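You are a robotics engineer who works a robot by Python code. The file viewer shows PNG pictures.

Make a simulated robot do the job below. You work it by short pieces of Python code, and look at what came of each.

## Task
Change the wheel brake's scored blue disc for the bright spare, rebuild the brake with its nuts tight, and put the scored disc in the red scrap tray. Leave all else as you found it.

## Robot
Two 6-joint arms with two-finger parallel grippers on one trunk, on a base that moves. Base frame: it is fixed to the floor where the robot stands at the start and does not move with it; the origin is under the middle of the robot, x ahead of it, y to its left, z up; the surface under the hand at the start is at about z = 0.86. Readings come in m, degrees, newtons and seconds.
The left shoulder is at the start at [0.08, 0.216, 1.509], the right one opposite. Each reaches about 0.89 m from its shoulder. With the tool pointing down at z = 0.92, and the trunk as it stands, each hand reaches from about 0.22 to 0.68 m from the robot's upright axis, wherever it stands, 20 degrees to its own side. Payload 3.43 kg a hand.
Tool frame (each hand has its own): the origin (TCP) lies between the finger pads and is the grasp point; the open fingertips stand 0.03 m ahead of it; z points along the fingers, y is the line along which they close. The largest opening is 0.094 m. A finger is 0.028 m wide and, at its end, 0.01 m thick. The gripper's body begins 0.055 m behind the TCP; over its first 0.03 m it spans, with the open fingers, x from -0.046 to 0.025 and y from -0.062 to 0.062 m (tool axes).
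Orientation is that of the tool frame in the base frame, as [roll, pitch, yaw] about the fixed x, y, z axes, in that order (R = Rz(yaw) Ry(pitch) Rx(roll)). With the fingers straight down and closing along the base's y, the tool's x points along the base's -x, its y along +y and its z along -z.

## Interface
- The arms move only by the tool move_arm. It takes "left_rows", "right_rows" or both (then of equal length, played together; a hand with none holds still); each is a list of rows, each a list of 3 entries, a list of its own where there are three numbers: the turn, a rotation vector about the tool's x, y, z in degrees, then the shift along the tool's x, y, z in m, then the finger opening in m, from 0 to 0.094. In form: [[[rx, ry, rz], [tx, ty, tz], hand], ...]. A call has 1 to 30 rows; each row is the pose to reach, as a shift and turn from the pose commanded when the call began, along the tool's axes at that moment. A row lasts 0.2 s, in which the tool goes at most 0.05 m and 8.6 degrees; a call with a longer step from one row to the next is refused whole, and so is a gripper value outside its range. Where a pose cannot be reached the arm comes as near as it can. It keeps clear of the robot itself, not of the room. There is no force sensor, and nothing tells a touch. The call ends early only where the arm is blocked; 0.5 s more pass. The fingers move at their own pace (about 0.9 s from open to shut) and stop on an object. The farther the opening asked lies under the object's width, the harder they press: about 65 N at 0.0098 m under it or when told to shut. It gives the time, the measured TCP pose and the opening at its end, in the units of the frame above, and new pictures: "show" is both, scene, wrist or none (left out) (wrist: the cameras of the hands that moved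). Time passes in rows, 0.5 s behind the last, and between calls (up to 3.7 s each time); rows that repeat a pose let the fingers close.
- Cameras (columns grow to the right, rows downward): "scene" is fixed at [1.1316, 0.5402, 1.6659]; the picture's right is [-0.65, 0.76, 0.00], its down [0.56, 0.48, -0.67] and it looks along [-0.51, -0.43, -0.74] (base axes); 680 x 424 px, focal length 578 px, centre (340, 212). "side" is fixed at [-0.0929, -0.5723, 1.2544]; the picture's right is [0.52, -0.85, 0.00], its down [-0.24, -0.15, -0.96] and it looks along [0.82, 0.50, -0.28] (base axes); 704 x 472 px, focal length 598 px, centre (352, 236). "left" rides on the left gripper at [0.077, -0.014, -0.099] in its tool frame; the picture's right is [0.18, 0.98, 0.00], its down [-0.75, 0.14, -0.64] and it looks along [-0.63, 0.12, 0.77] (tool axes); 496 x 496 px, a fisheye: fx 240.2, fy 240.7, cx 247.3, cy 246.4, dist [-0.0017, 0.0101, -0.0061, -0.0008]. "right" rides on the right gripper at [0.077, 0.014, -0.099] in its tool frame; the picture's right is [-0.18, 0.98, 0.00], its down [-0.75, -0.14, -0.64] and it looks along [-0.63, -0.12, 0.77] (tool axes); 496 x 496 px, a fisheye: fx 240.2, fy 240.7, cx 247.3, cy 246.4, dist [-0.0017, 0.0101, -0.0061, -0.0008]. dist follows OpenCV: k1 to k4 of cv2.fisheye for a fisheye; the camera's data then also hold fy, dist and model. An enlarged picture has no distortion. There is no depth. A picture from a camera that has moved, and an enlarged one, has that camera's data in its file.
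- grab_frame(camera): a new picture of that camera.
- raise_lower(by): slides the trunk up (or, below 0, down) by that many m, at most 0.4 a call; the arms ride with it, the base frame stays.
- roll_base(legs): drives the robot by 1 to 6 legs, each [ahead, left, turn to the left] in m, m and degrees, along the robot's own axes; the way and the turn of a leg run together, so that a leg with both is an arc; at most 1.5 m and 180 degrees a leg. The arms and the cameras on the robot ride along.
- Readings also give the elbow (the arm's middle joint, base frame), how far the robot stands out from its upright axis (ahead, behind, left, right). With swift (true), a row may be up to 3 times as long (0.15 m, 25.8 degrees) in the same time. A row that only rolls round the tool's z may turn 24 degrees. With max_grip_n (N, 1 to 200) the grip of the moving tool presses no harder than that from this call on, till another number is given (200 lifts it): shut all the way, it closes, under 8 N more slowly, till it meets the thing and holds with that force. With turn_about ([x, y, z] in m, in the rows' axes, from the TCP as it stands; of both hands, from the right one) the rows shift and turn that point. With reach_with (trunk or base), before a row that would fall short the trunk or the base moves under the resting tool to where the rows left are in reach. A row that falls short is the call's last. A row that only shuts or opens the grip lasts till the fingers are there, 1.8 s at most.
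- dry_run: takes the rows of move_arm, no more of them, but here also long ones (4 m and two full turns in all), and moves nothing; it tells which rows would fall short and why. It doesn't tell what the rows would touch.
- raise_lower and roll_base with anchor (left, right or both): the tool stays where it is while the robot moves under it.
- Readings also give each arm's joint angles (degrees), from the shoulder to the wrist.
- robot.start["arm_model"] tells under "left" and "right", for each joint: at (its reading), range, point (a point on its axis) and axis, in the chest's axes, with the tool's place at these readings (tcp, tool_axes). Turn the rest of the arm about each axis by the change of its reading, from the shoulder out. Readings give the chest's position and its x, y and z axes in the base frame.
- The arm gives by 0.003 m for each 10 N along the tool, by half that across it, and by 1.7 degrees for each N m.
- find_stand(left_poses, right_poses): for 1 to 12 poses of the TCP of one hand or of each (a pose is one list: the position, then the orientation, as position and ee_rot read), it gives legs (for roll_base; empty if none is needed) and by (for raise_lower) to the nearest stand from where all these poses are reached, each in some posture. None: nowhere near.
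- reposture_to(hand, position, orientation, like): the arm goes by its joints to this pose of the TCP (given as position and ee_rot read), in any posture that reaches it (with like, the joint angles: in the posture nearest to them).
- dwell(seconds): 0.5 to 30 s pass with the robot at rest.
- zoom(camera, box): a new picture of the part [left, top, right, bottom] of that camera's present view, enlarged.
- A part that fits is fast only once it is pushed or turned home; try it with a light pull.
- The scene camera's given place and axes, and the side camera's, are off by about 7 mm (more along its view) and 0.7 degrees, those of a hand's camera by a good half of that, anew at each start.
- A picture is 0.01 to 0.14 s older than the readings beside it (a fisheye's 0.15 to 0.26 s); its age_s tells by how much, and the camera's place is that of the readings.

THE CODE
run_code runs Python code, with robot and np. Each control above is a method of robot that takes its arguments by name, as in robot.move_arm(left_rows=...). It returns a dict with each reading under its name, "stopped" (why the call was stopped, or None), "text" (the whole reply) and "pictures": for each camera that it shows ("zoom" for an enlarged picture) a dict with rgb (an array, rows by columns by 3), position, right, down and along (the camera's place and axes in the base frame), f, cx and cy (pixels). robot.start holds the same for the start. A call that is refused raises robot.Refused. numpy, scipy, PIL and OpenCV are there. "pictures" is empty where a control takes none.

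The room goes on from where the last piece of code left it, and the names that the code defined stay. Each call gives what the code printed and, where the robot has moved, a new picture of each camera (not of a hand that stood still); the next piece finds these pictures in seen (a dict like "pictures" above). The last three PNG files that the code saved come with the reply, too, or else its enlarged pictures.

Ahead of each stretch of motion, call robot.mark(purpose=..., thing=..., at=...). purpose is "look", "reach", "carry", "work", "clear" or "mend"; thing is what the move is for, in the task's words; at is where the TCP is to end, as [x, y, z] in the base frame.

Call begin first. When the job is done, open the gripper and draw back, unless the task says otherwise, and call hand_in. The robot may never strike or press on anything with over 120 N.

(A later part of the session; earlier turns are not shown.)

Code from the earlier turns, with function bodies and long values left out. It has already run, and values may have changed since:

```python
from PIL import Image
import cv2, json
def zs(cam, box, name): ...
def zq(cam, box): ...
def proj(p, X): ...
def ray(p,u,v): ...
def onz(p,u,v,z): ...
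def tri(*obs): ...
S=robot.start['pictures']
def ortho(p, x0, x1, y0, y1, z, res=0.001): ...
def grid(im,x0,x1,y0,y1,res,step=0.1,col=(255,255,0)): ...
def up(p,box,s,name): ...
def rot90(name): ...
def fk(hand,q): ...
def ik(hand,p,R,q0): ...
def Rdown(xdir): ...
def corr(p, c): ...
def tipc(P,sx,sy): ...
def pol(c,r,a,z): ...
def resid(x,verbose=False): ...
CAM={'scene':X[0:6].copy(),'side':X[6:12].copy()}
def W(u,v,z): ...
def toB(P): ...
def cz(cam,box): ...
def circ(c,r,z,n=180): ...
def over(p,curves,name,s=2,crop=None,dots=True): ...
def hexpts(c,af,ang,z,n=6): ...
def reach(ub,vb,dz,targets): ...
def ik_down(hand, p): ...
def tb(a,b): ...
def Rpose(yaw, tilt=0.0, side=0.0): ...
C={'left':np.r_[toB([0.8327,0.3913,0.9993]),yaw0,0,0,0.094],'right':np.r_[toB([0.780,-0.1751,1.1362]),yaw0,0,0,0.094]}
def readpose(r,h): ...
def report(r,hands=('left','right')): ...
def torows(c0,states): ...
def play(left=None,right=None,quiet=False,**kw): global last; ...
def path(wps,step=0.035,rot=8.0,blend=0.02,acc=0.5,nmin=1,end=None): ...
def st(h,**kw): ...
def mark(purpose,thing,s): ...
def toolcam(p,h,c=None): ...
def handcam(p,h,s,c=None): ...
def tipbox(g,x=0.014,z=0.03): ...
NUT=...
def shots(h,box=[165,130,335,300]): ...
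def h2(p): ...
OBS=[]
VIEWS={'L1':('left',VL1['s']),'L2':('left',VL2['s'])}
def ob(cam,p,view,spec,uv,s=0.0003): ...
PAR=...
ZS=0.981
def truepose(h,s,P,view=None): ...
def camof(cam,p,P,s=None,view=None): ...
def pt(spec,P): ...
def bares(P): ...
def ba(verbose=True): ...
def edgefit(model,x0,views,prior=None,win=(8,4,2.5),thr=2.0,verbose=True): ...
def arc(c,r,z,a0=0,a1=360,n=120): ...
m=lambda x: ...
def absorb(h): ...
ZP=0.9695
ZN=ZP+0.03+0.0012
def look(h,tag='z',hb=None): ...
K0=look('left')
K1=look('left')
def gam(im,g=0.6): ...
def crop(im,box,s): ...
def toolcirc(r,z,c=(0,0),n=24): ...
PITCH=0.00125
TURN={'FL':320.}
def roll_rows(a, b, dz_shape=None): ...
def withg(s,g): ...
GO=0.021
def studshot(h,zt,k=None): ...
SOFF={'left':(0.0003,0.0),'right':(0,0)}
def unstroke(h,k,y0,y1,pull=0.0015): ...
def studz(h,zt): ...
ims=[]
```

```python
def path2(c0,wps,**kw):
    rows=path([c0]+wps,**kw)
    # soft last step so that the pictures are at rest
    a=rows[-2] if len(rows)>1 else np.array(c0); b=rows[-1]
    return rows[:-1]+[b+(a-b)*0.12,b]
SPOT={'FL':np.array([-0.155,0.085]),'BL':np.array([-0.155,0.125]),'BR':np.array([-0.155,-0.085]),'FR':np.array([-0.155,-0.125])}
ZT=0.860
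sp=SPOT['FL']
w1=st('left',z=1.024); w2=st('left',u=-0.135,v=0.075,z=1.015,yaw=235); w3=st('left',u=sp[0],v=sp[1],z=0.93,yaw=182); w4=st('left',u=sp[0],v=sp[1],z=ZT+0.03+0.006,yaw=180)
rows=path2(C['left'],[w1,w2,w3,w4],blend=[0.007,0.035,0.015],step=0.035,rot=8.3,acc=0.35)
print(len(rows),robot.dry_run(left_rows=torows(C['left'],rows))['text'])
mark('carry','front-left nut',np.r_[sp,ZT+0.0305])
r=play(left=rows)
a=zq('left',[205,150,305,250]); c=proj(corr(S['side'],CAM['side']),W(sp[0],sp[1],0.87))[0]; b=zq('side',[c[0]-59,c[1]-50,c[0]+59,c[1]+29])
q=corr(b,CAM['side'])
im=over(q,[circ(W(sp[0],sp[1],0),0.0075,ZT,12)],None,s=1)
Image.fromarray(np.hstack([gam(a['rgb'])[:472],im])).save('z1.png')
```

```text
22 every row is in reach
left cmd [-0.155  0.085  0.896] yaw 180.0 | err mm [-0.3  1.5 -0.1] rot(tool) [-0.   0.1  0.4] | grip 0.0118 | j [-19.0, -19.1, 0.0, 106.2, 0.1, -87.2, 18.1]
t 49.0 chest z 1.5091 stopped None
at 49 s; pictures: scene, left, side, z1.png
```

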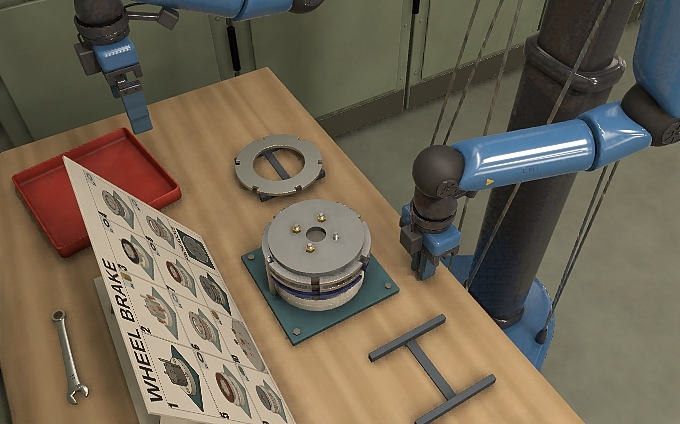

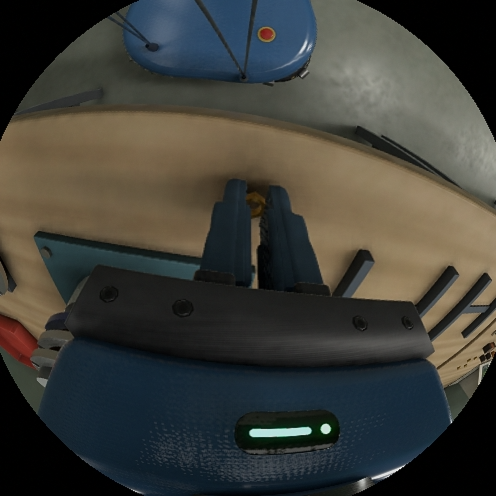

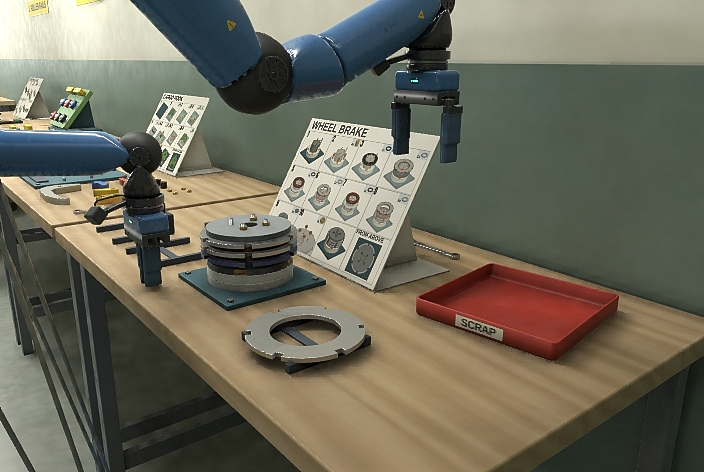

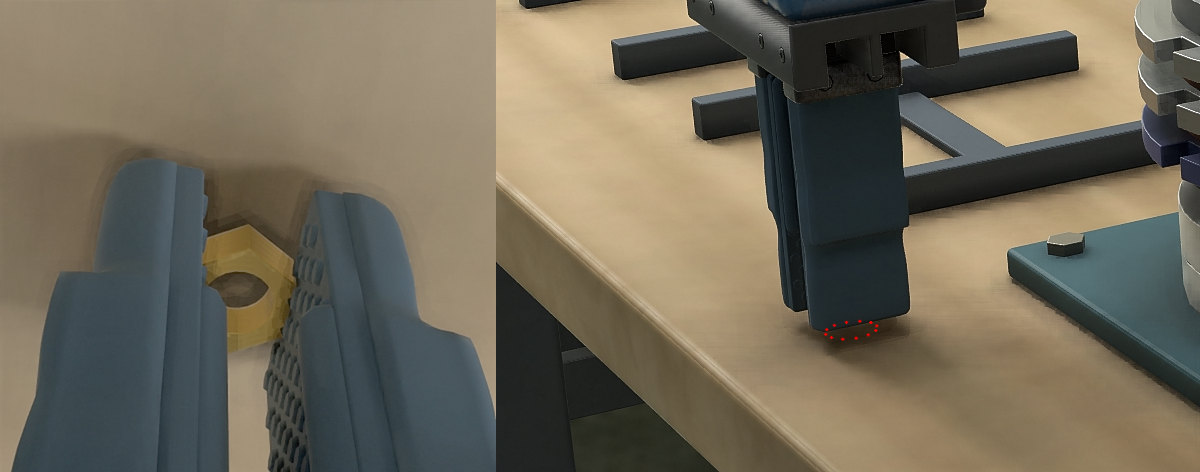

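```python
q=corr(b,CAM['side'])
def zat(q,uv,P):
    d=ray(q,*uv); o=q['position']; t=((P[:2]-o[:2])@d[:2])/(d[:2]@d[:2]); return (o+t*d)[2]
Pc=onz(q,202,104,0.8743); print(toB(Pc), 'foot z', zat(q,(208,139.5),Pc))
def hexedges(c,ang,z,idx,af=0.013,n=8):
    R=af/np.sqrt(3); out=[]
    for i in idx:
        a=pol(c,R,ang+np.radians(60*i),z); b_=pol(c,R,ang+np.radians(60*i+60),z)
        P=np.array([a+(b_-a)*t for t in np.linspace(0.15,0.85,n)]); out.append(np.stack([P,P+(b_-a)*0.01],1))
    return np.vstack(out)
def nutinhand(h,p,x0=(0.0003,0,0.030,0),name=None):
    q=toolcam(p,h)
    def m(x): return [np.vstack([hexedges(x[:2],x[3],x[2],[-1,0]),hexedges(x[:2],x[3],x[2]-0.0065,[-1,0,2 if h=='left' else 3])])]
    x=edgefit(m,x0,[q],prior=[0.0005,0.0005,0.003,0.1],win=(7,3),thr=1.0)
    q['rgb']=gam(q['rgb']); c=proj(q,[0,0,0.026])[0].astype(int)
    im=over(q,[m(x)[0][:,0]],name,s=4,crop=[c[0]-65,c[1]-85,c[0]+65,c[1]+85]); return x
nutinhand('left',a,name='z1.png')
Image.fromarray(crop(b['rgb'],[170,70,300,160],6)).save('z2.png')
```

```text
[-0.13067266  0.29316578  0.8743    ] foot z 0.8611384213598801
fit [-0.0002 -0.0001  0.031  -0.0052] n 42 inl 0.93 med 0.3
at 49 s; pictures: z1.png, z2.png
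```

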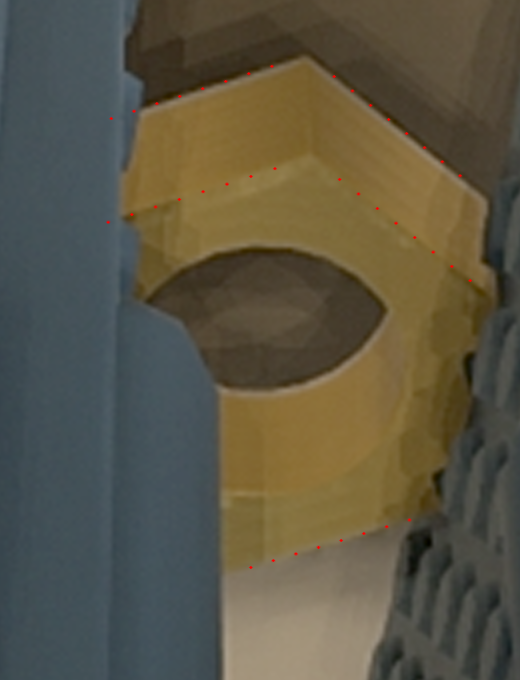

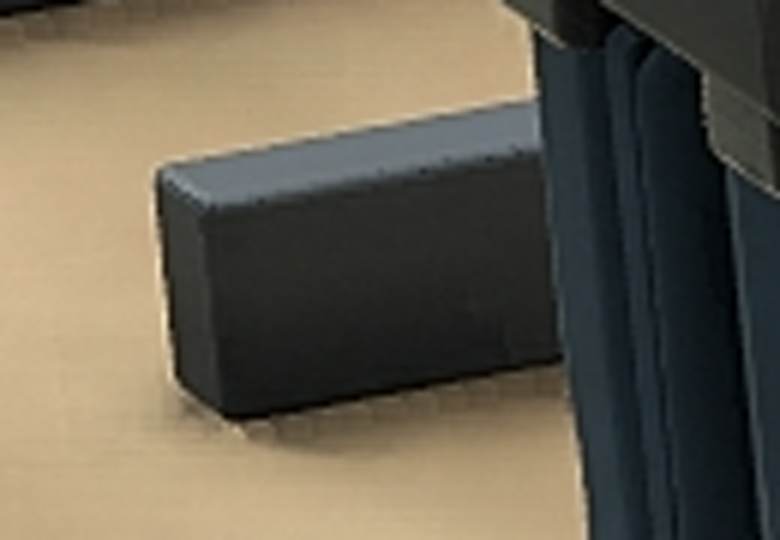

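```python
ZT=0.8605
g=st('left',z=ZT+0.0306)
r=play(left=path([C['left'],g],step=0.004)+[withg(g,0.024)])
NUTDOWN={'FL':zq('left',[205,150,305,250])}; NUTDOWN['FL']['s']=C['left'].copy()
def resample(rows,c0,n):
    P=np.array([c0]+list(rows)); t=np.linspace(0,len(P)-1,n+1)[1:]
    return [np.array([np.interp(x,np.arange(len(P)),P[:,j]) for j in range(P.shape[1])]) for x in t]
WAIT={'left':np.array([-0.12,0.185,0.99,120,0,0,0.026]),'right':np.array([-0.12,-0.185,0.99,200,0,0,0.026])}
L=path([C['left'],st('left',z=0.925),WAIT['left']],blend=0.012,step=0.025)
n=NUT['BR']
R_=path2(C['right'],[st('right',u=0.07,v=-0.09,z=1.06,yaw=160,g=0.04),st('right',u=n[0],v=n[1],z=1.03,yaw=150,g=0.028)],blend=0.04,step=0.03)
print(len(L),len(R_))
mark('reach','back-right nut',np.r_[n,ZN])
r=play(left=L,right=R_)
VR1=shots('right',[150,110,320,280]); VR1['wide']=zq('right',[120,30,370,280]); VR1['side']=zq('side',[188,165,306,244]); VR1['scene']=zq('scene',[255,185,369,256])
a=np.hstack([VR1['zoom']['rgb'],VR1['wide']['rgb']]); Image.fromarray(a).resize((1984,992),Image.LANCZOS).save('z1.png')
Image.fromarray(np.vstack([VR1['side']['rgb'][:,:680],VR1['scene']['rgb']])).save('z2.png')
```

```text
left cmd [-0.155   0.085   0.8911] yaw 180.0 | err mm [0.8 1.2 0. ] rot(tool) [-0.   0.2  0.4] | grip 0.0239 | j [-19.0, -18.9, 0.0, 105.3, 0.1, -86.6, 18.1]
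t 50.3 chest z 1.5091 stopped None
11 13
left cmd [-0.12   0.185  0.99 ] yaw 120.0 | err mm [0.3 0.5 0.2] rot(tool) [ 0.1 -0.2  0.1] | grip 0.0255 | j [5.2, -15.4, 0.0, 120.4, 0.1, -104.9, -65.7]
right cmd [ 0.0226 -0.0226  1.03  ] yaw 150.0 | err mm [-1.2 -2.4  0.2] rot(tool) [ 0.1 -0.3 -0.1] | grip 0.0278 | j [-31.7, 18.2, 0.0, 89.1, -0.4, -107.3, 61.9]
t 53.8 chest z 1.5091 stopped None
at 54 s; pictures: scene, right, left, side, z1.png, z2.png
```

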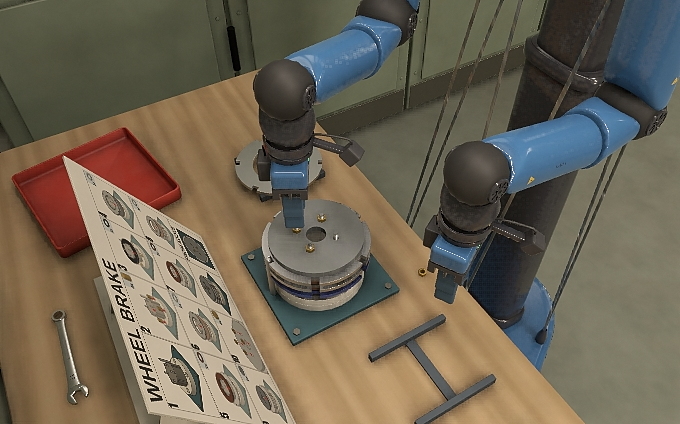

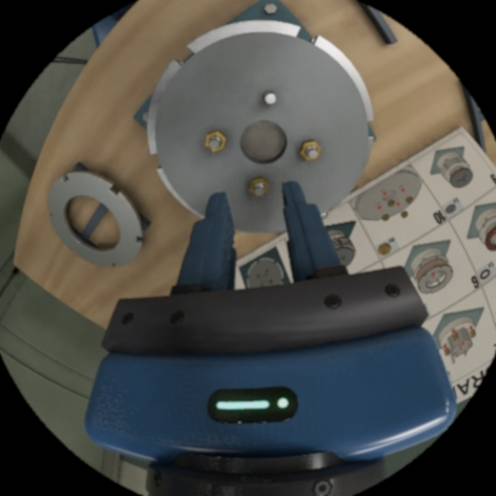

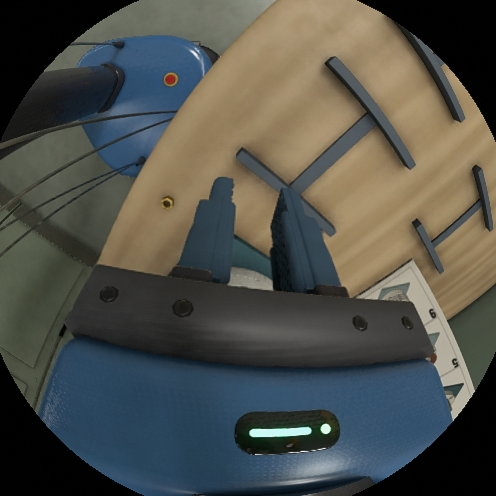

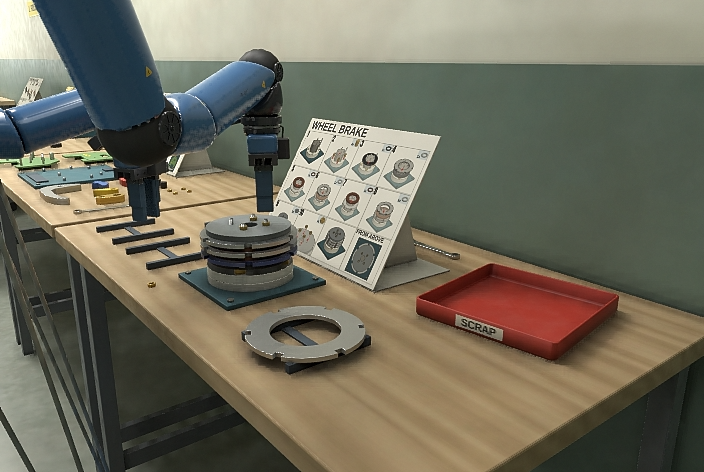

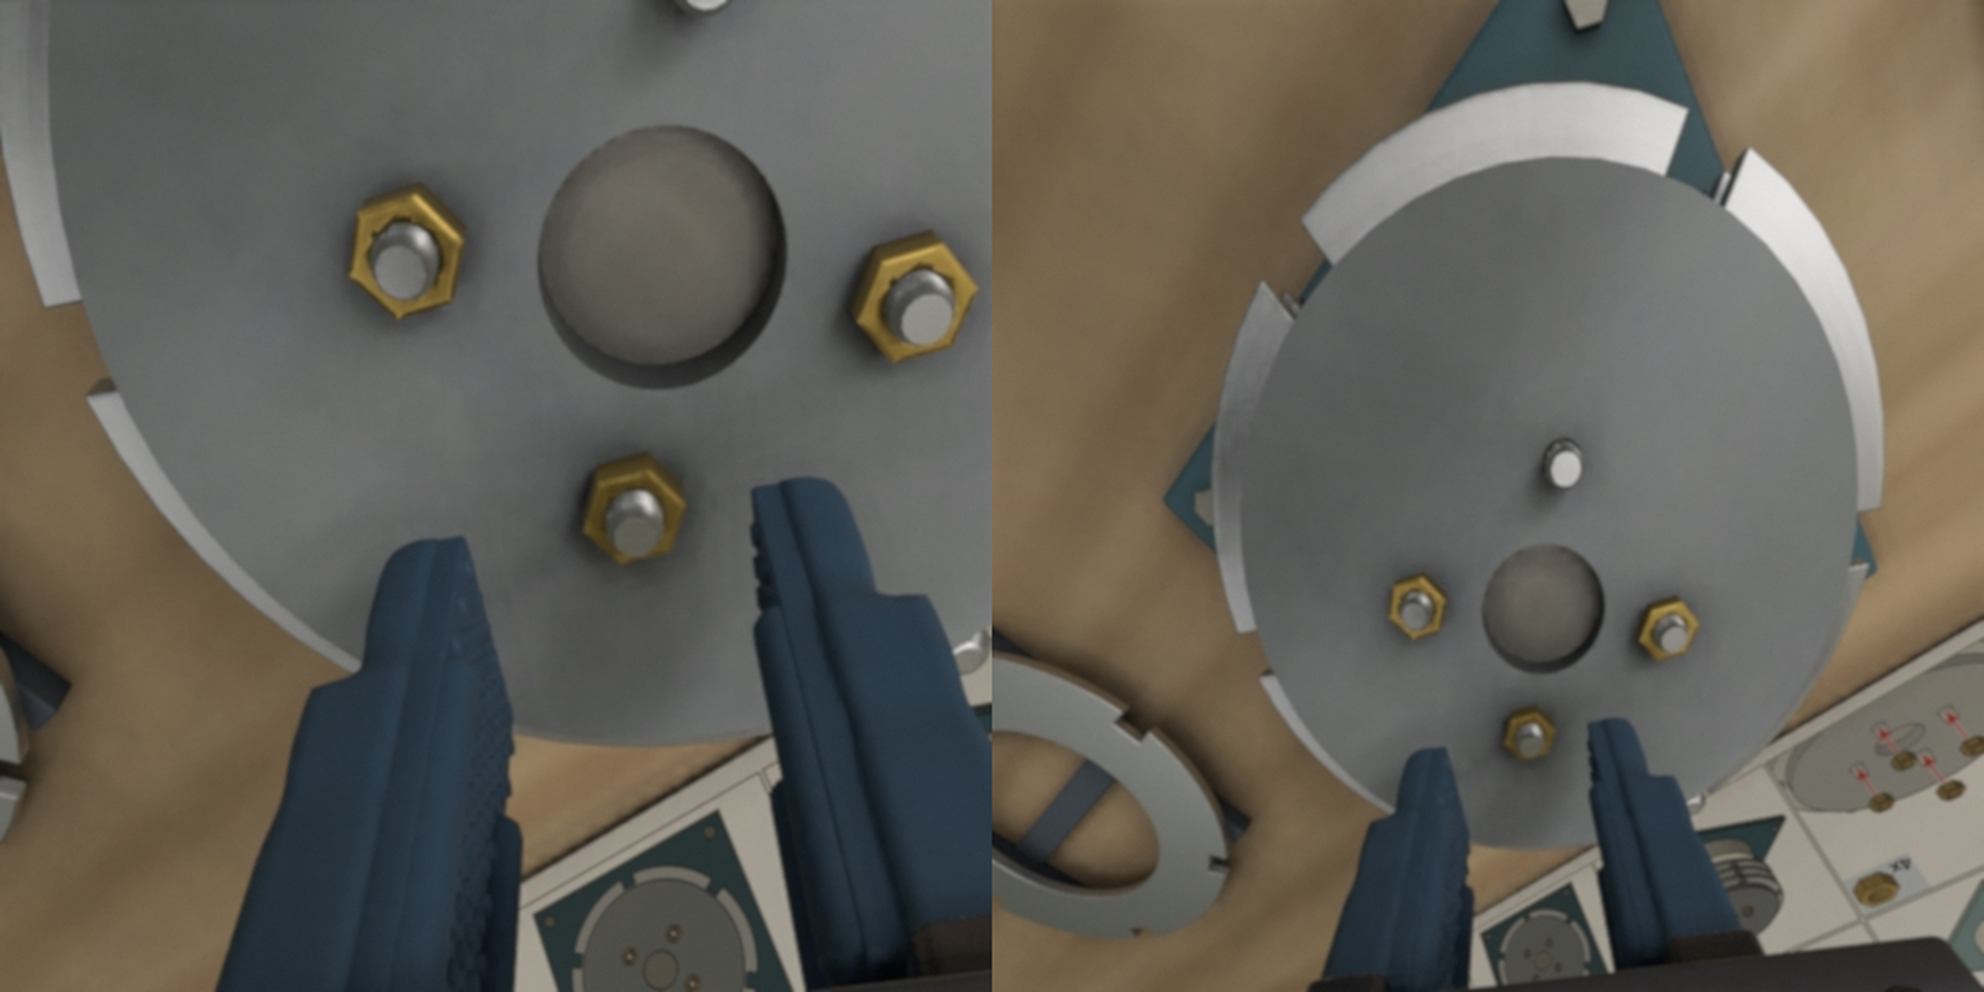

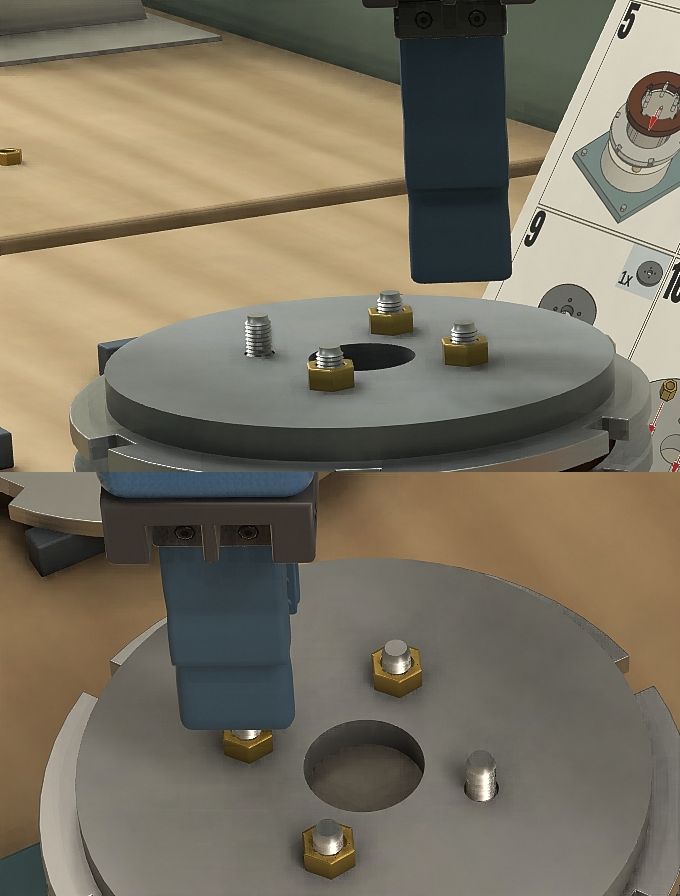

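```python
g=st('right',z=1.02,yaw=60,u=n[0]+0.001,v=n[1]+0.0015)
r=play(right=path2(C['right'],[g],rot=21))
VR2=shots('right',[150,90,320,260]); VR2['wide']=zq('right',[120,20,370,270]); VR2['side']=zq('side',[188,165,306,244]); VR2['scene']=zq('scene',[255,185,369,256])
a=np.hstack([VR2['zoom']['rgb'],VR2['wide']['rgb']]); Image.fromarray(a).resize((1984,992),Image.LANCZOS).save('z1.png')
Image.fromarray(np.vstack([VR2['side']['rgb'][:,:680],VR2['scene']['rgb']])).save('z2.png')
```

```text
Traceback (most recent call last):
  File "code29", line 3, in <module>
    r=play(right=path2(C['right'],[g],rot=21))
  File "code15", line 34, in play
    r=robot.move_arm(**args,**kw); last=r
Refused: row 3 steps farther than a row can; nothing moved
at 54 s; pictures: scene, side
```

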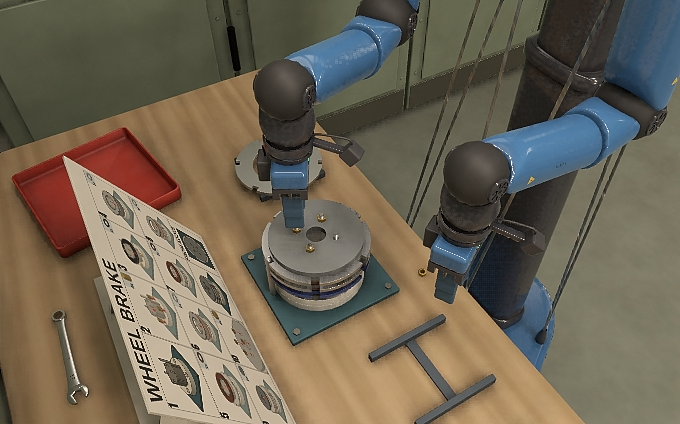

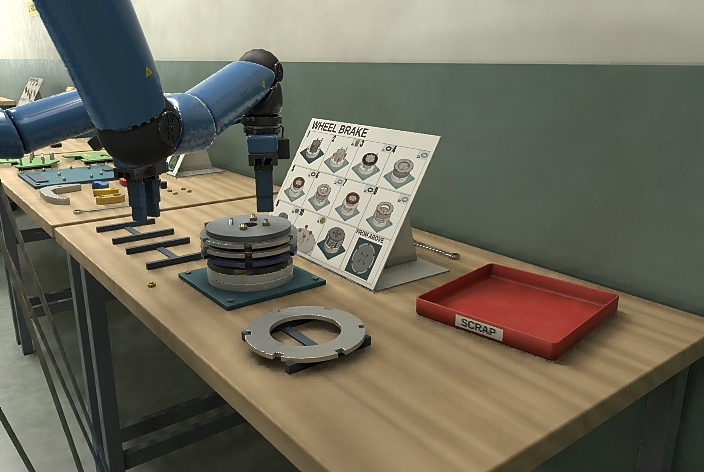

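```python
g=st('right',z=1.022,yaw=60,u=n[0]+0.001,v=n[1]+0.0015)
r=play(right=path2(C['right'],[g],rot=20))
VR2=shots('right',[150,90,320,260]); VR2['wide']=zq('right',[120,20,370,270]); VR2['side']=zq('side',[188,165,306,244]); VR2['scene']=zq('scene',[255,185,369,256])
a=np.hstack([VR2['zoom']['rgb'],VR2['wide']['rgb']]); Image.fromarray(a).resize((1984,992),Image.LANCZOS).save('z1.png')
Image.fromarray(np.vstack([VR2['side']['rgb'][:,:680],VR2['scene']['rgb']])).save('z2.png')
```

```text
right cmd [ 0.0236 -0.0211  1.022 ] yaw 60.0 | err mm [-2.1  0.7 -0.7] rot(tool) [-0.1  0.2  0.1] | grip 0.0277 | j [-31.8, 18.1, 0.0, 87.7, 0.0, -105.6, 152.4]
t 55.7 chest z 1.5091 stopped None
at 56 s; pictures: scene, right, side, z1.png, z2.png
```

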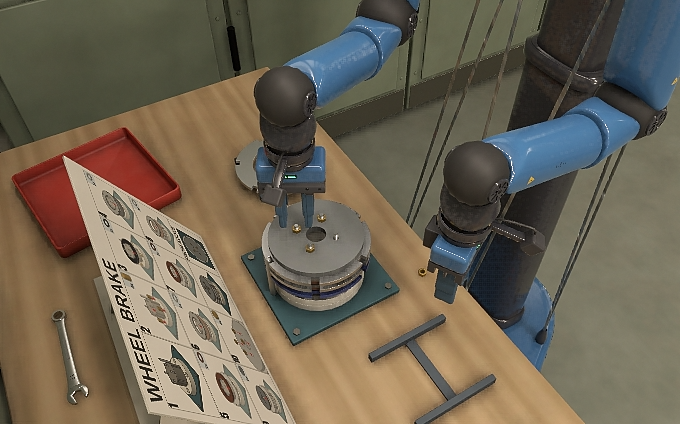

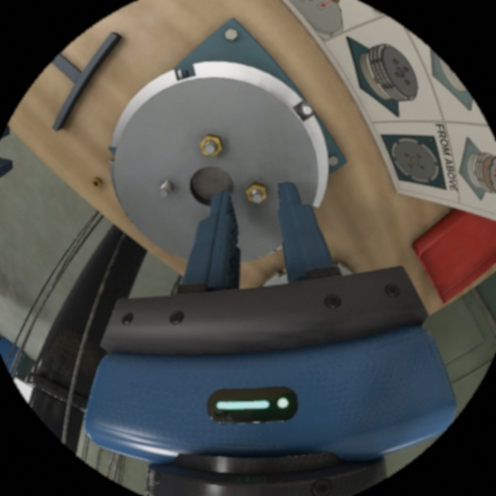

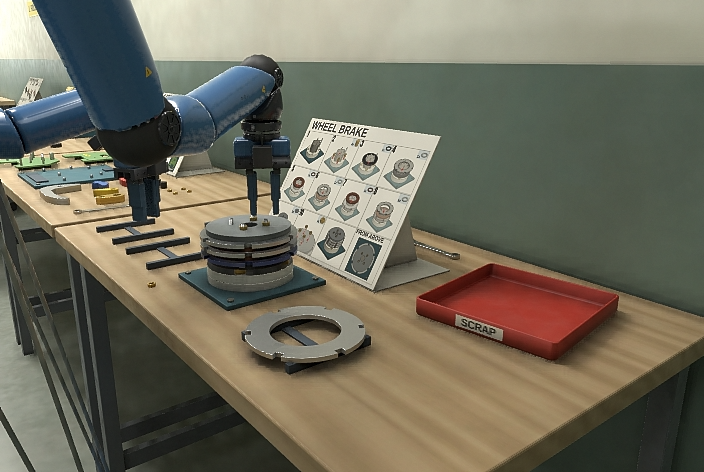

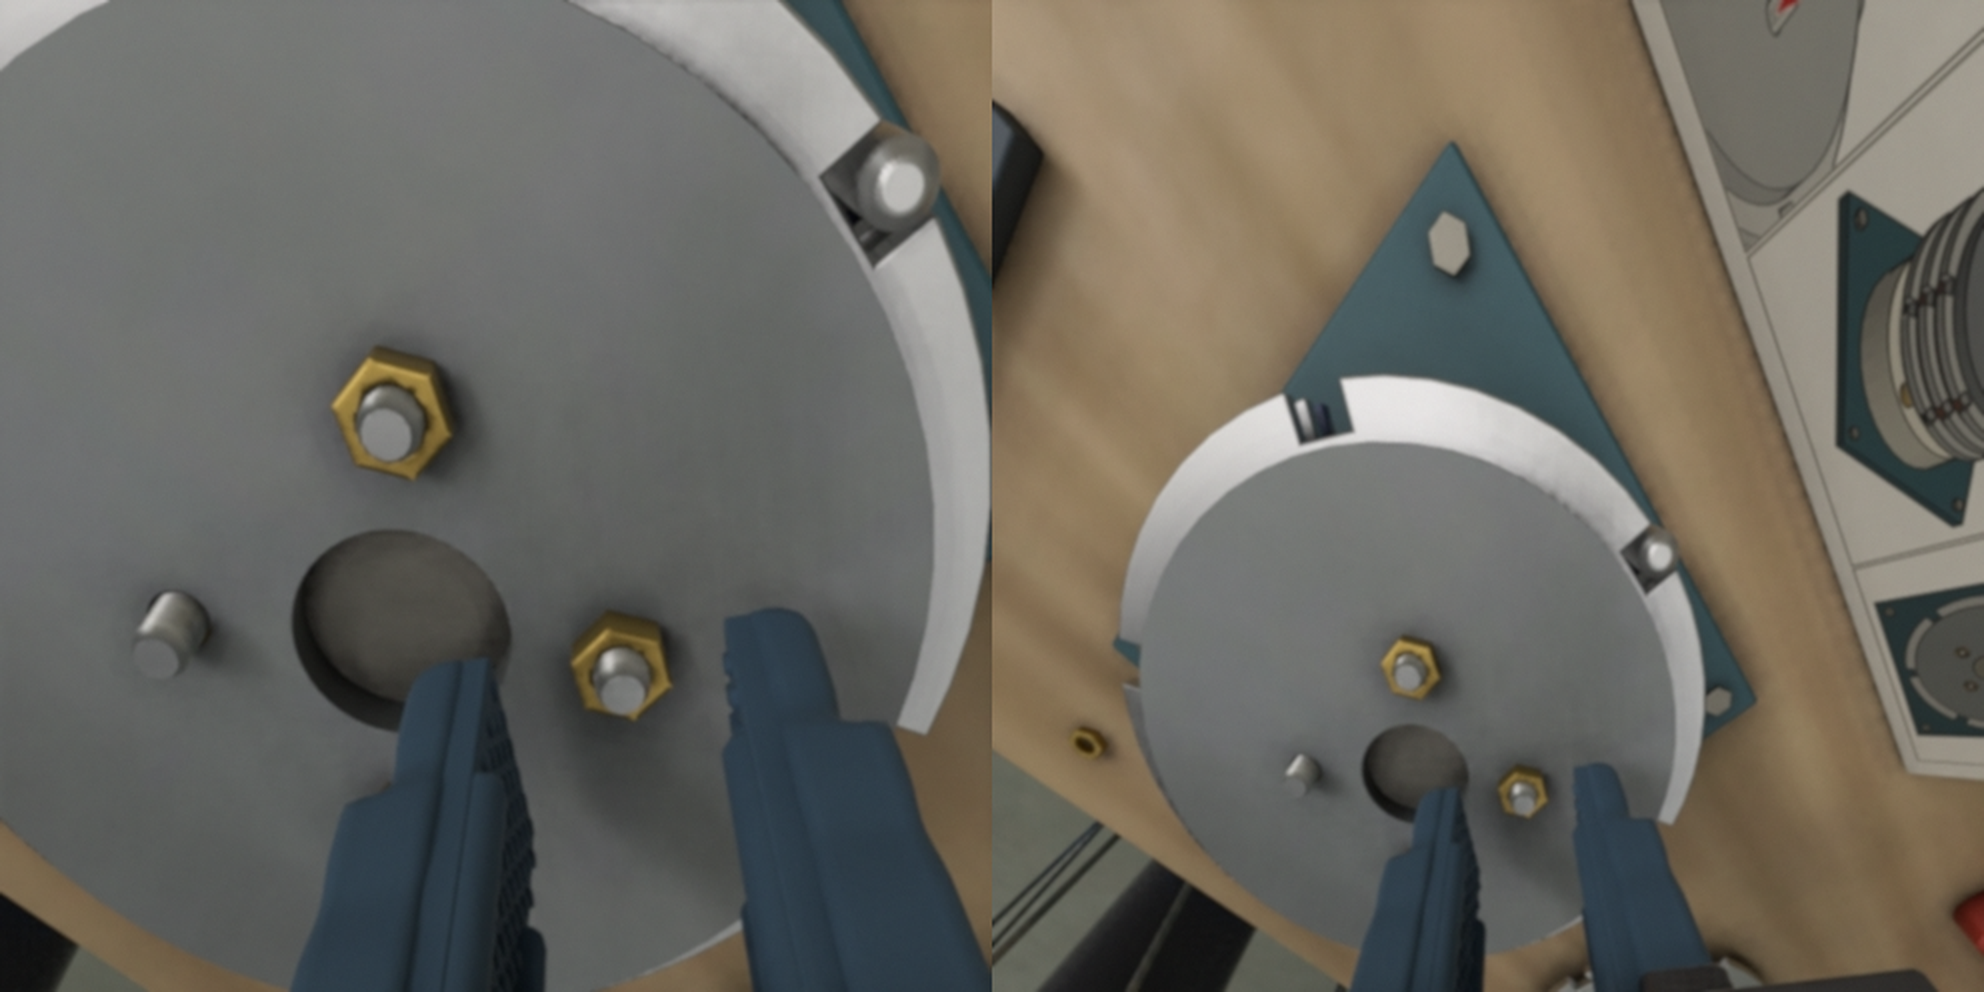

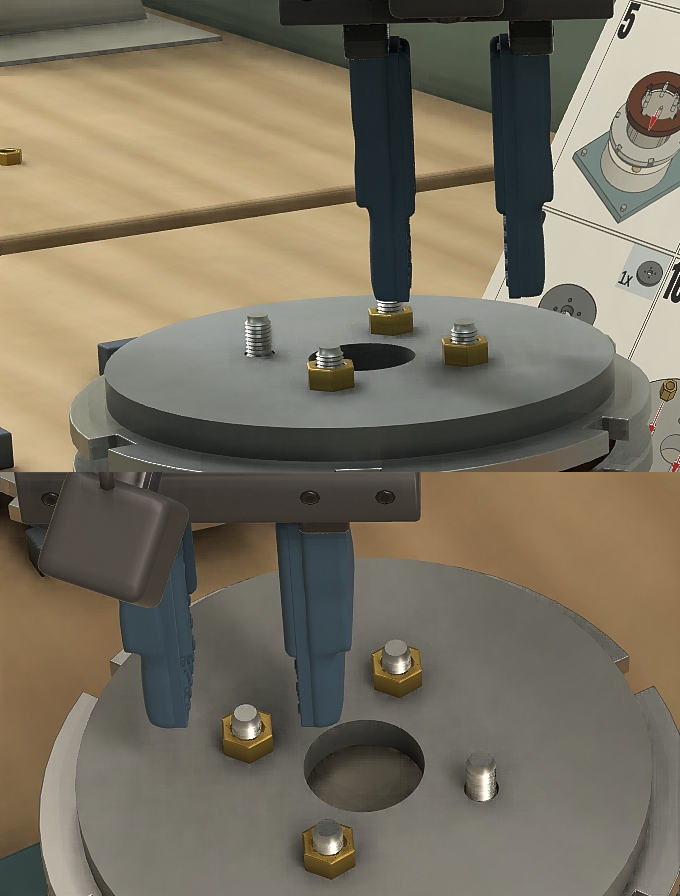

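```python
VIEWS['R1']=('right',VR1['s']); VIEWS['R2']=('right',VR2['s'])
for k,uv in dict(FR=(400,271),BL=(926,319),BR=(635,537)).items(): ob('right',VR1['zoom'],'R1',('stud',k),h2(uv),0.0002)
ob('right',VR1['wide'],'R1',('stud','FL'),h2((574,468)),0.0003)
for k,uv in dict(BL=(385,434),FL=(156,658),BR=(623,695)).items(): ob('right',VR2['zoom'],'R2',('stud',k),h2(uv),0.0002)
ob('right',VR2['zoom'],'R2',('pin',),h2((899,187)),0.0003)
for k,uv in dict(BL=(457,245),BR=(726,703)).items(): ob('right',VR2['wide'],'R2',('bolt',k),h2(uv),0.0004)
for p,sx,sy,uv in [(VR1['zoom'],1,-1,(463,538)),(VR1['zoom'],1,1,(752,490)),(VR2['zoom'],1,-1,(487,658)),(VR2['zoom'],1,1,(725,619))]: ob('right',p,None,('pad',sx,sy,0.0277),h2(uv),0.0004)
for cam,p,sx,sy,uv in [('side',VR2['side'],-1,-1,(410,301)),('side',VR2['side'],-1,1,(509,297)),('scene',VR2['scene'],1,1,(187,255)),('scene',VR2['scene'],1,-1,(301,254))]: ob(cam,p,'R2',('pad',sx,sy,0.0277),uv,0.0004)
ba()
```

```text
scene [-0.23 -2.42  0.52 -0.49 -0.09 -0.94]
side [ 1.94 -1.56  1.1  -0.36 -0.06  0.01]
left [-8.36 -1.23  5.52  0.49  0.04  0.26]
right [-1.14 -5.71 -1.34  0.21  0.16 -0.16]
offleft [-0.06 -0.02  0.    0.13  0.04  0.05]
offright [-1.16 -1.47  0.12  0.   -0.07  0.19]
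brake [0.0226 0.0858 0.8733 0.0842 0.9612]
pad [0.0135 0.03   0.001 ]
spare [-0.0594 -0.2707  0.8808  0.0868 -0.5221  0.0763]
vL1 [-0.38 -0.26 -0.18 -0.01  0.04 -0.16]
vL2 [ 0.    0.25  0.32  0.02  0.02 -0.02]
vL2h [ 0.37  0.   -0.12  0.12 -0.03  0.19]
vR1 [ 0.1  -0.44  0.11 -0.06 -0.    0.06]
vR2 [-0.12  0.42 -0.11  0.06 -0.06 -0.04]
rms 0.94
left L2h ('stud', 'BL') [-2.  -0.1]
side None ('stud', 'FR') [ 0.4 -2.6]
scene None ('spare', 9) [2.7 0.5]
right None ('pad', 1, -1, 0.0277) [ 6.1 -1.4]
right None ('pad', 1, 1, 0.0277) [-6.3  0.5]
at 56 s; pictures: none, as the robot has not moved
```

```python
OBS[:]=[o for o in OBS if not (o[1] is VR1['zoom'] and o[3][0]=='pad')]
import io, contextlib
with contextlib.redirect_stdout(io.StringIO()): ba()
print(PAR['offright'], PAR['right'])
absorb('right')
def first(h,k,y0,y1,pre=()):
    g=st(h,u=NUT[k][0],v=NUT[k][1],z=ZN,yaw=y0,g=0.024)
    if not len(pre): pre=path([C[h],g],step=0.012)
    r=play(**{h:list(pre)+[withg(g,0.002)]})
    assert 0.0105<r[h+'_grip_width']<0.0128
    return r
def firstturn(h,k,y0,y1):
    mark('work',NAME[k]+' (unscrew)',C[h])
    d=st(h,yaw=y1,z=ZN+(y1-y0)/360*PITCH); r=play(**{h:roll_rows(C[h],d)}); TURN[k]=float(y1-y0)
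    return studshot(h,d[2])
NAME={'FL':'front-left nut','BL':'back-left nut','FR':'front-right nut','BR':'back-right nut'}
first('right','BR',60,380)
ims=[studshot('right',ZN)]
ims.append(firstturn('right','BR',60,380))
print('dz',studz('right',C['right'][2]))
for i in range(3):
    ims.append(unstroke('right','BR',80,380,pull=0.0005 if i<2 else 0.002))
    print('extra rise',round(1000*studz('right',C['right'][2]-(0.0005 if i<2 else 0.002)),2))
Image.fromarray(np.hstack(ims)).save('z1.png')
```

```text
[-1.19087081e-03 -1.42839168e-03  6.68941200e-05 -1.03806887e-04
 -1.11682712e-03  3.06991825e-03] [-0.0012936  -0.00573687 -0.00119129  0.00376045  0.00305591 -0.00303988]
right cmd [ 0.0226 -0.0226  1.0007] yaw 60.0 | err mm [ 0.5  0.6 -1.7] rot(tool) [-0.1  0.1 -0.2] | grip 0.0120 | j [-31.8, 17.9, 0.0, 84.1, 0.0, -101.9, 152.0]
t 57.3 chest z 1.5091 stopped None
right cmd [ 0.0226 -0.0226  1.0018] yaw 380.0 | err mm [ 0.4  0.2 -1.1] rot(tool) [-0.2  0.3  0.1] | grip 0.0116 | j [-31.8, 17.7, 0.0, 84.7, -0.2, -102.1, -167.6]
t 60.7 chest z 1.5091 stopped None
dz -0.001463483118635582
right cmd [ 0.0226 -0.0226  1.0024] yaw 380.0 | err mm [ 0.4  0.2 -1.5] rot(tool) [-0.3  0.3  0.1] | grip 0.0116 | j [-31.9, 17.7, 0.0, 84.7, -0.3, -102.1, -167.6]
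t 68.3 chest z 1.5078 stopped None
BR turned 620.0 rise mm 2.15
extra rise -1.28
right cmd [ 0.0226 -0.0226  1.0034] yaw 380.0 | err mm [-0.1 -0.3 -1.1] rot(tool) [-0.2  0.3  0.2] | grip 0.0116 | j [-31.8, 17.8, 0.0, 84.8, -0.2, -102.4, -167.5]
t 76.1 chest z 1.5077 stopped None
BR turned 920.0 rise mm 3.19
extra rise 0.29
right cmd [ 0.0226 -0.0226  1.0059] yaw 380.0 | err mm [ 0.3  0.4 -3.5] rot(tool) [-0.2  0.3 -0.2] | grip 0.0116 | j [-31.9, 17.8, 0.0, 85.0, -0.2, -102.6, -167.8]
t 83.8 chest z 1.5087 stopped None
BR turned 1220.0 rise mm 4.24
extra rise -1.3
at 84 s; pictures: scene, right, side, z1.png
```

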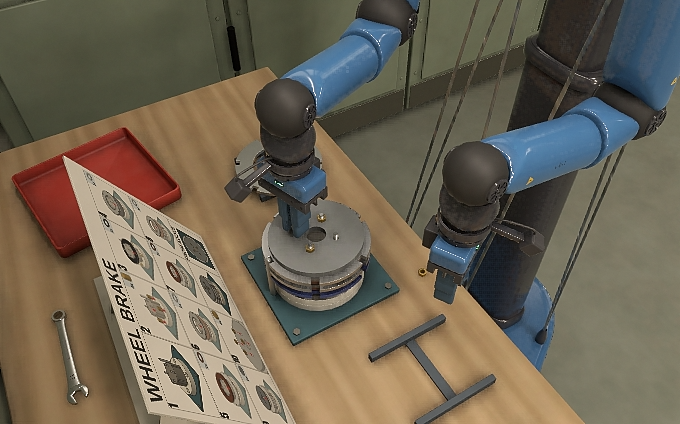

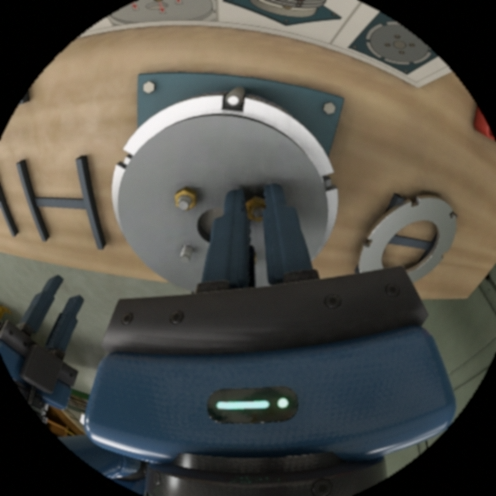

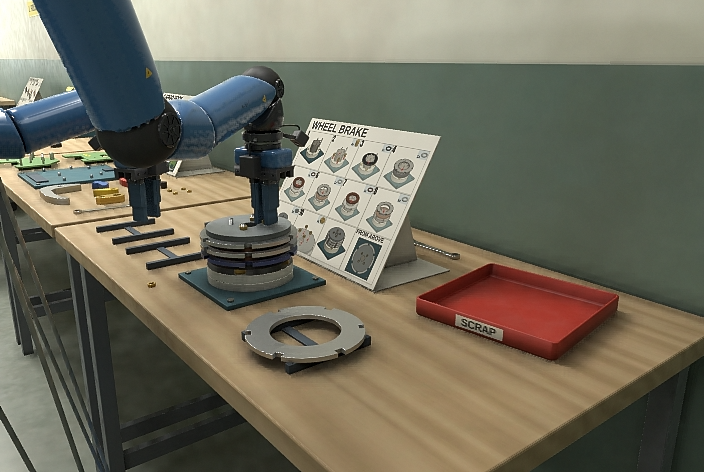

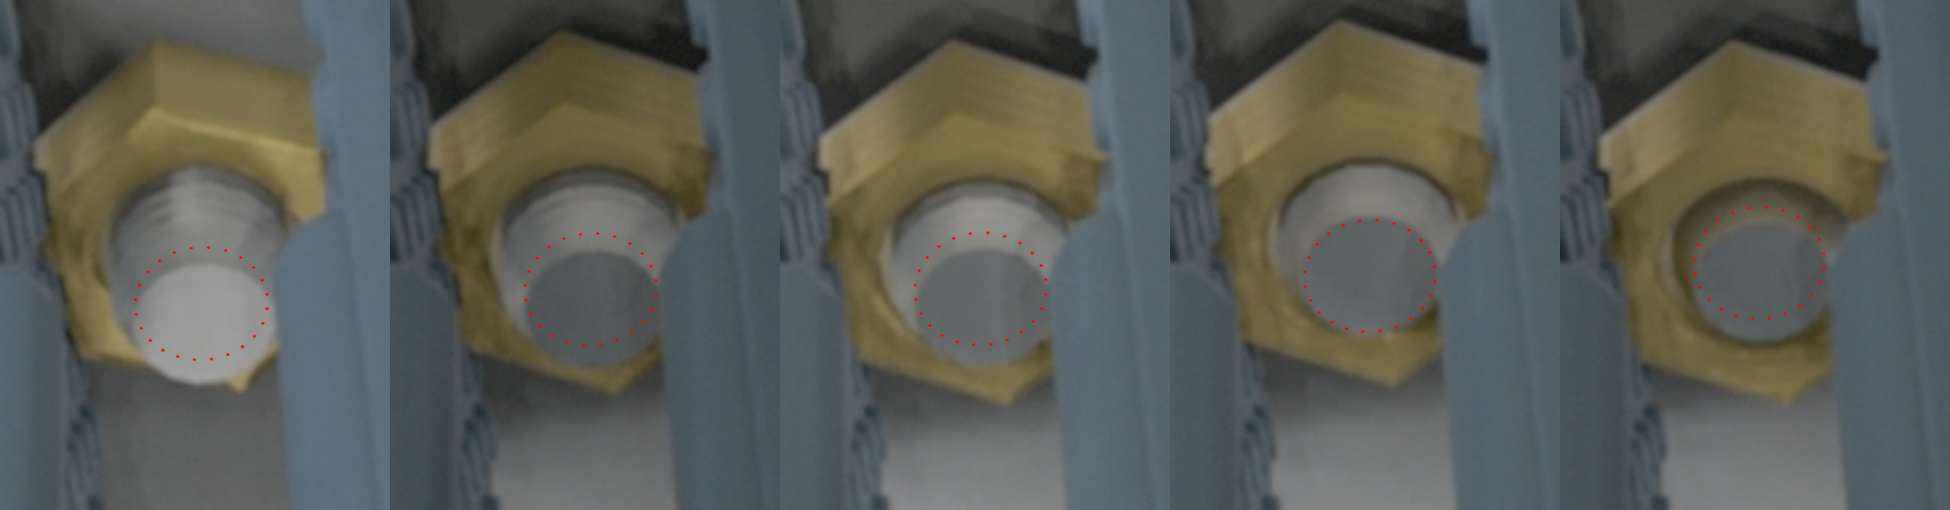

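```python
C['right'][2]-=0.0007
def unstroke(h,k,y0,y1,pull=0.0005,above=0.0005):
    rise=TURN[k]/360*PITCH
    zg=ZP+0.03+max(0.0014,rise+above)
    a=withg(C[h],GO); b=st(h,u=NUT[k][0],v=NUT[k][1],z=zg,yaw=y0,g=GO); c=withg(b,0.002)
    d=c.copy(); d[3]=y1; d[2]+=(y1-y0)/360*PITCH+pull
    r=play(**{h:[a]+roll_rows(a,b)+[c]+roll_rows(c,d)})
    TURN[k]+=y1-y0
    assert 0.0105<r[h+'_grip_width']<0.0128
    print(k,'turned',TURN[k],'rise mm %.2f'%(TURN[k]/360*1.25))
    return studshot(h,d[2]-pull)
im=unstroke('right','BR',80,380,pull=0.003,above=0.0008)
Image.fromarray(im).save('z1.png')
```

```text
right cmd [ 0.0226 -0.0226  1.0086] yaw 380.0 | err mm [-0.2  0.3 -0.6] rot(tool) [-0.1  0.2  0.1] | grip 0.0116 | j [-31.8, 17.9, 0.0, 85.6, -0.1, -103.3, -167.7]
t 91.4 chest z 1.5085 stopped None
BR turned 1520.0 rise mm 5.28
at 91 s; pictures: scene, right, side, z1.png
```

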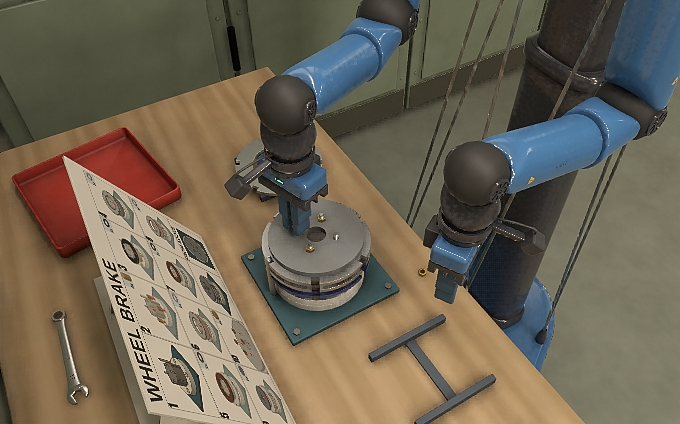

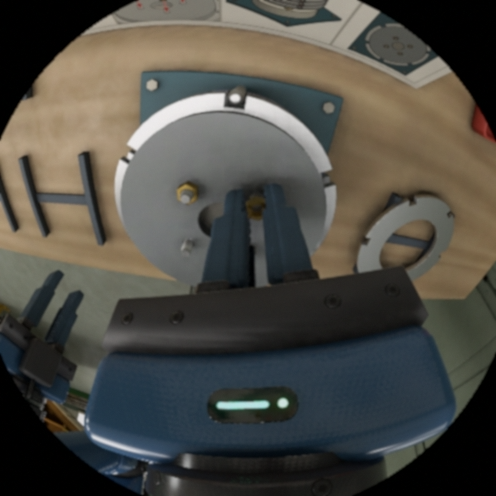

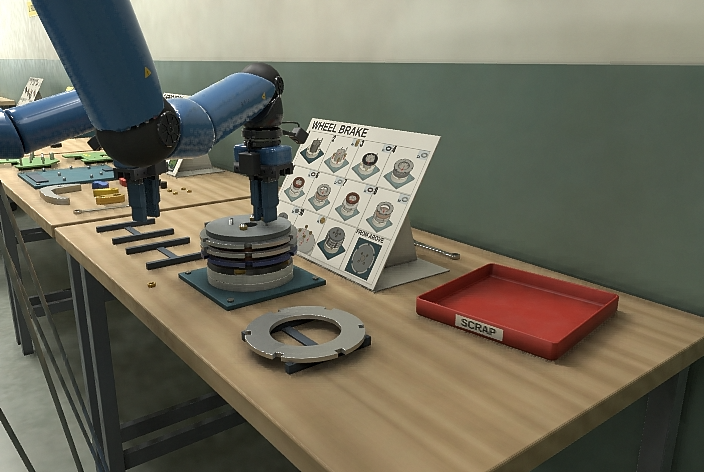

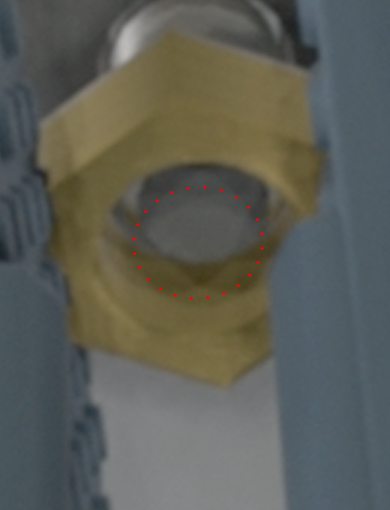

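```python
HB={'left':[205,150,305,250],'right':[205,155,305,255]}
def setdown(h,k):
    sp=SPOT[k]; sg=1 if h=='left' else -1
    x=nutinhand(h,zq(h,HB[h]),x0=(0,0,0.0308,0),name='n_%s.png'%k)
    zb=float(np.clip(x[2]+x[0]/0.6,0.030,0.0325)); print('nut base in tool z',zb)
    y0=C[h][3]; y1=180 if h=='left' else 200
    w1=st(h,z=1.026); w2=st(h,u=-0.135,v=sp[1]*0.88,z=1.015,yaw=y1+(y0-y1)*0.4); w3=st(h,u=sp[0],v=sp[1],z=0.925,yaw=y1+1); w4=st(h,u=sp[0],v=sp[1],z=ZT+zb+0.0002,yaw=y1)
    rows=path2(C[h],[w1,w2,w3,w4],blend=[0.007,0.035,0.015],step=0.035,rot=8.3,acc=0.35,end=0.25)
    t=robot.dry_run(**{h+'_rows':torows(C[h],rows[:30])})['text']; assert t.startswith('every'),t
    mark('carry',NAME[k],w4)
    r=play(**{h:rows+[withg(w4,0.024)]})
    NUTDOWN[k]=zq(h,HB[h]); NUTDOWN[k]['s']=C[h].copy()
setdown('right','BR')
WAIT['right'][3]=170
def approach(h,k,y0):
    n=NUT[k]; y=C[h][3]; sg=1 if h=='left' else -1
    w=[st(h,u=C[h][0]*0.7+n[0]*0.3,v=C[h][1]*0.75+n[1]*0.25,z=1.026,yaw=y+(y0-y)*0.3,g=0.024),st(h,u=n[0],v=n[1],z=1.024,yaw=y0,g=0.024),st(h,u=n[0],v=n[1],z=ZN+0.0003,yaw=y0,g=0.024)]
    return path([C[h]]+w,blend=[0.025,0.008],step=0.025,rot=8.3,end=0.2)
def retreat(h):
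    return path([C[h],st(h,z=0.925),WAIT[h]],blend=0.012,step=0.025)
L=approach('left','BL',0); R_=retreat('right'); print(len(L),len(R_))
print(robot.dry_run(left_rows=torows(C['left'],L))['text'])
print(np.array(L)[:,:4].round(3))
```

```text
fit [-0.0005 -0.      0.0314  0.0014] n 43 inl 0.91 med 0.21
nut base in tool z 0.030590758985176623
right cmd [-0.155  -0.085   0.8913] yaw 200.0 | err mm [-1.3  0.2  0.1] rot(tool) [ 0.  -0.2  0.4] | grip 0.0236 | j [-40.4, -11.0, 0.0, 98.8, -0.1, -87.6, 21.2]
t 97.5 chest z 1.5085 stopped None
19 8
every row is in reach
[[-1.17000e-01  1.82000e-01  9.93000e-01  1.17225e+02]
 [-1.09000e-01  1.74000e-01  1.00000e+00  1.10485e+02]
 [-9.90000e-02  1.65000e-01  1.00700e+00  1.02556e+02]
 [-9.00000e-02  1.56000e-01  1.01500e+00  9.46270e+01]
 [-8.00000e-02  1.47000e-01  1.02100e+00  8.66980e+01]
 [-7.10000e-02  1.36000e-01  1.02500e+00  7.87690e+01]
 [-6.20000e-02  1.25000e-01  1.02600e+00  7.08400e+01]
 [-5.20000e-02  1.14000e-01  1.02500e+00  6.29100e+01]
 [-4.30000e-02  1.02000e-01  1.02500e+00  5.49810e+01]
 [-3.30000e-02  9.10000e-02  1.02500e+00  4.70520e+01]
 [-2.40000e-02  7.90000e-02  1.02500e+00  3.91230e+01]
 [-1.40000e-02  6.80000e-02  1.02500e+00  3.11940e+01]
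 [-5.00000e-03  5.60000e-02  1.02500e+00  2.32650e+01]
 [ 4.00000e-03  4.50000e-02  1.02400e+00  1.53360e+01]
 [ 1.30000e-02  3.40000e-02  1.02400e+00  7.88200e+00]
 [ 2.00000e-02  2.60000e-02  1.02300e+00  2.01500e+00]
 [ 2.30000e-02  2.30000e-02  1.01200e+00  0.00000e+00]
 [ 2.30000e-02  2.30000e-02  1.00400e+00  0.00000e+00]
 [ 2.30000e-02  2.30000e-02  1.00100e+00  0.00000e+00]]
at 98 s; pictures: scene, right, side, n_BR.png
```

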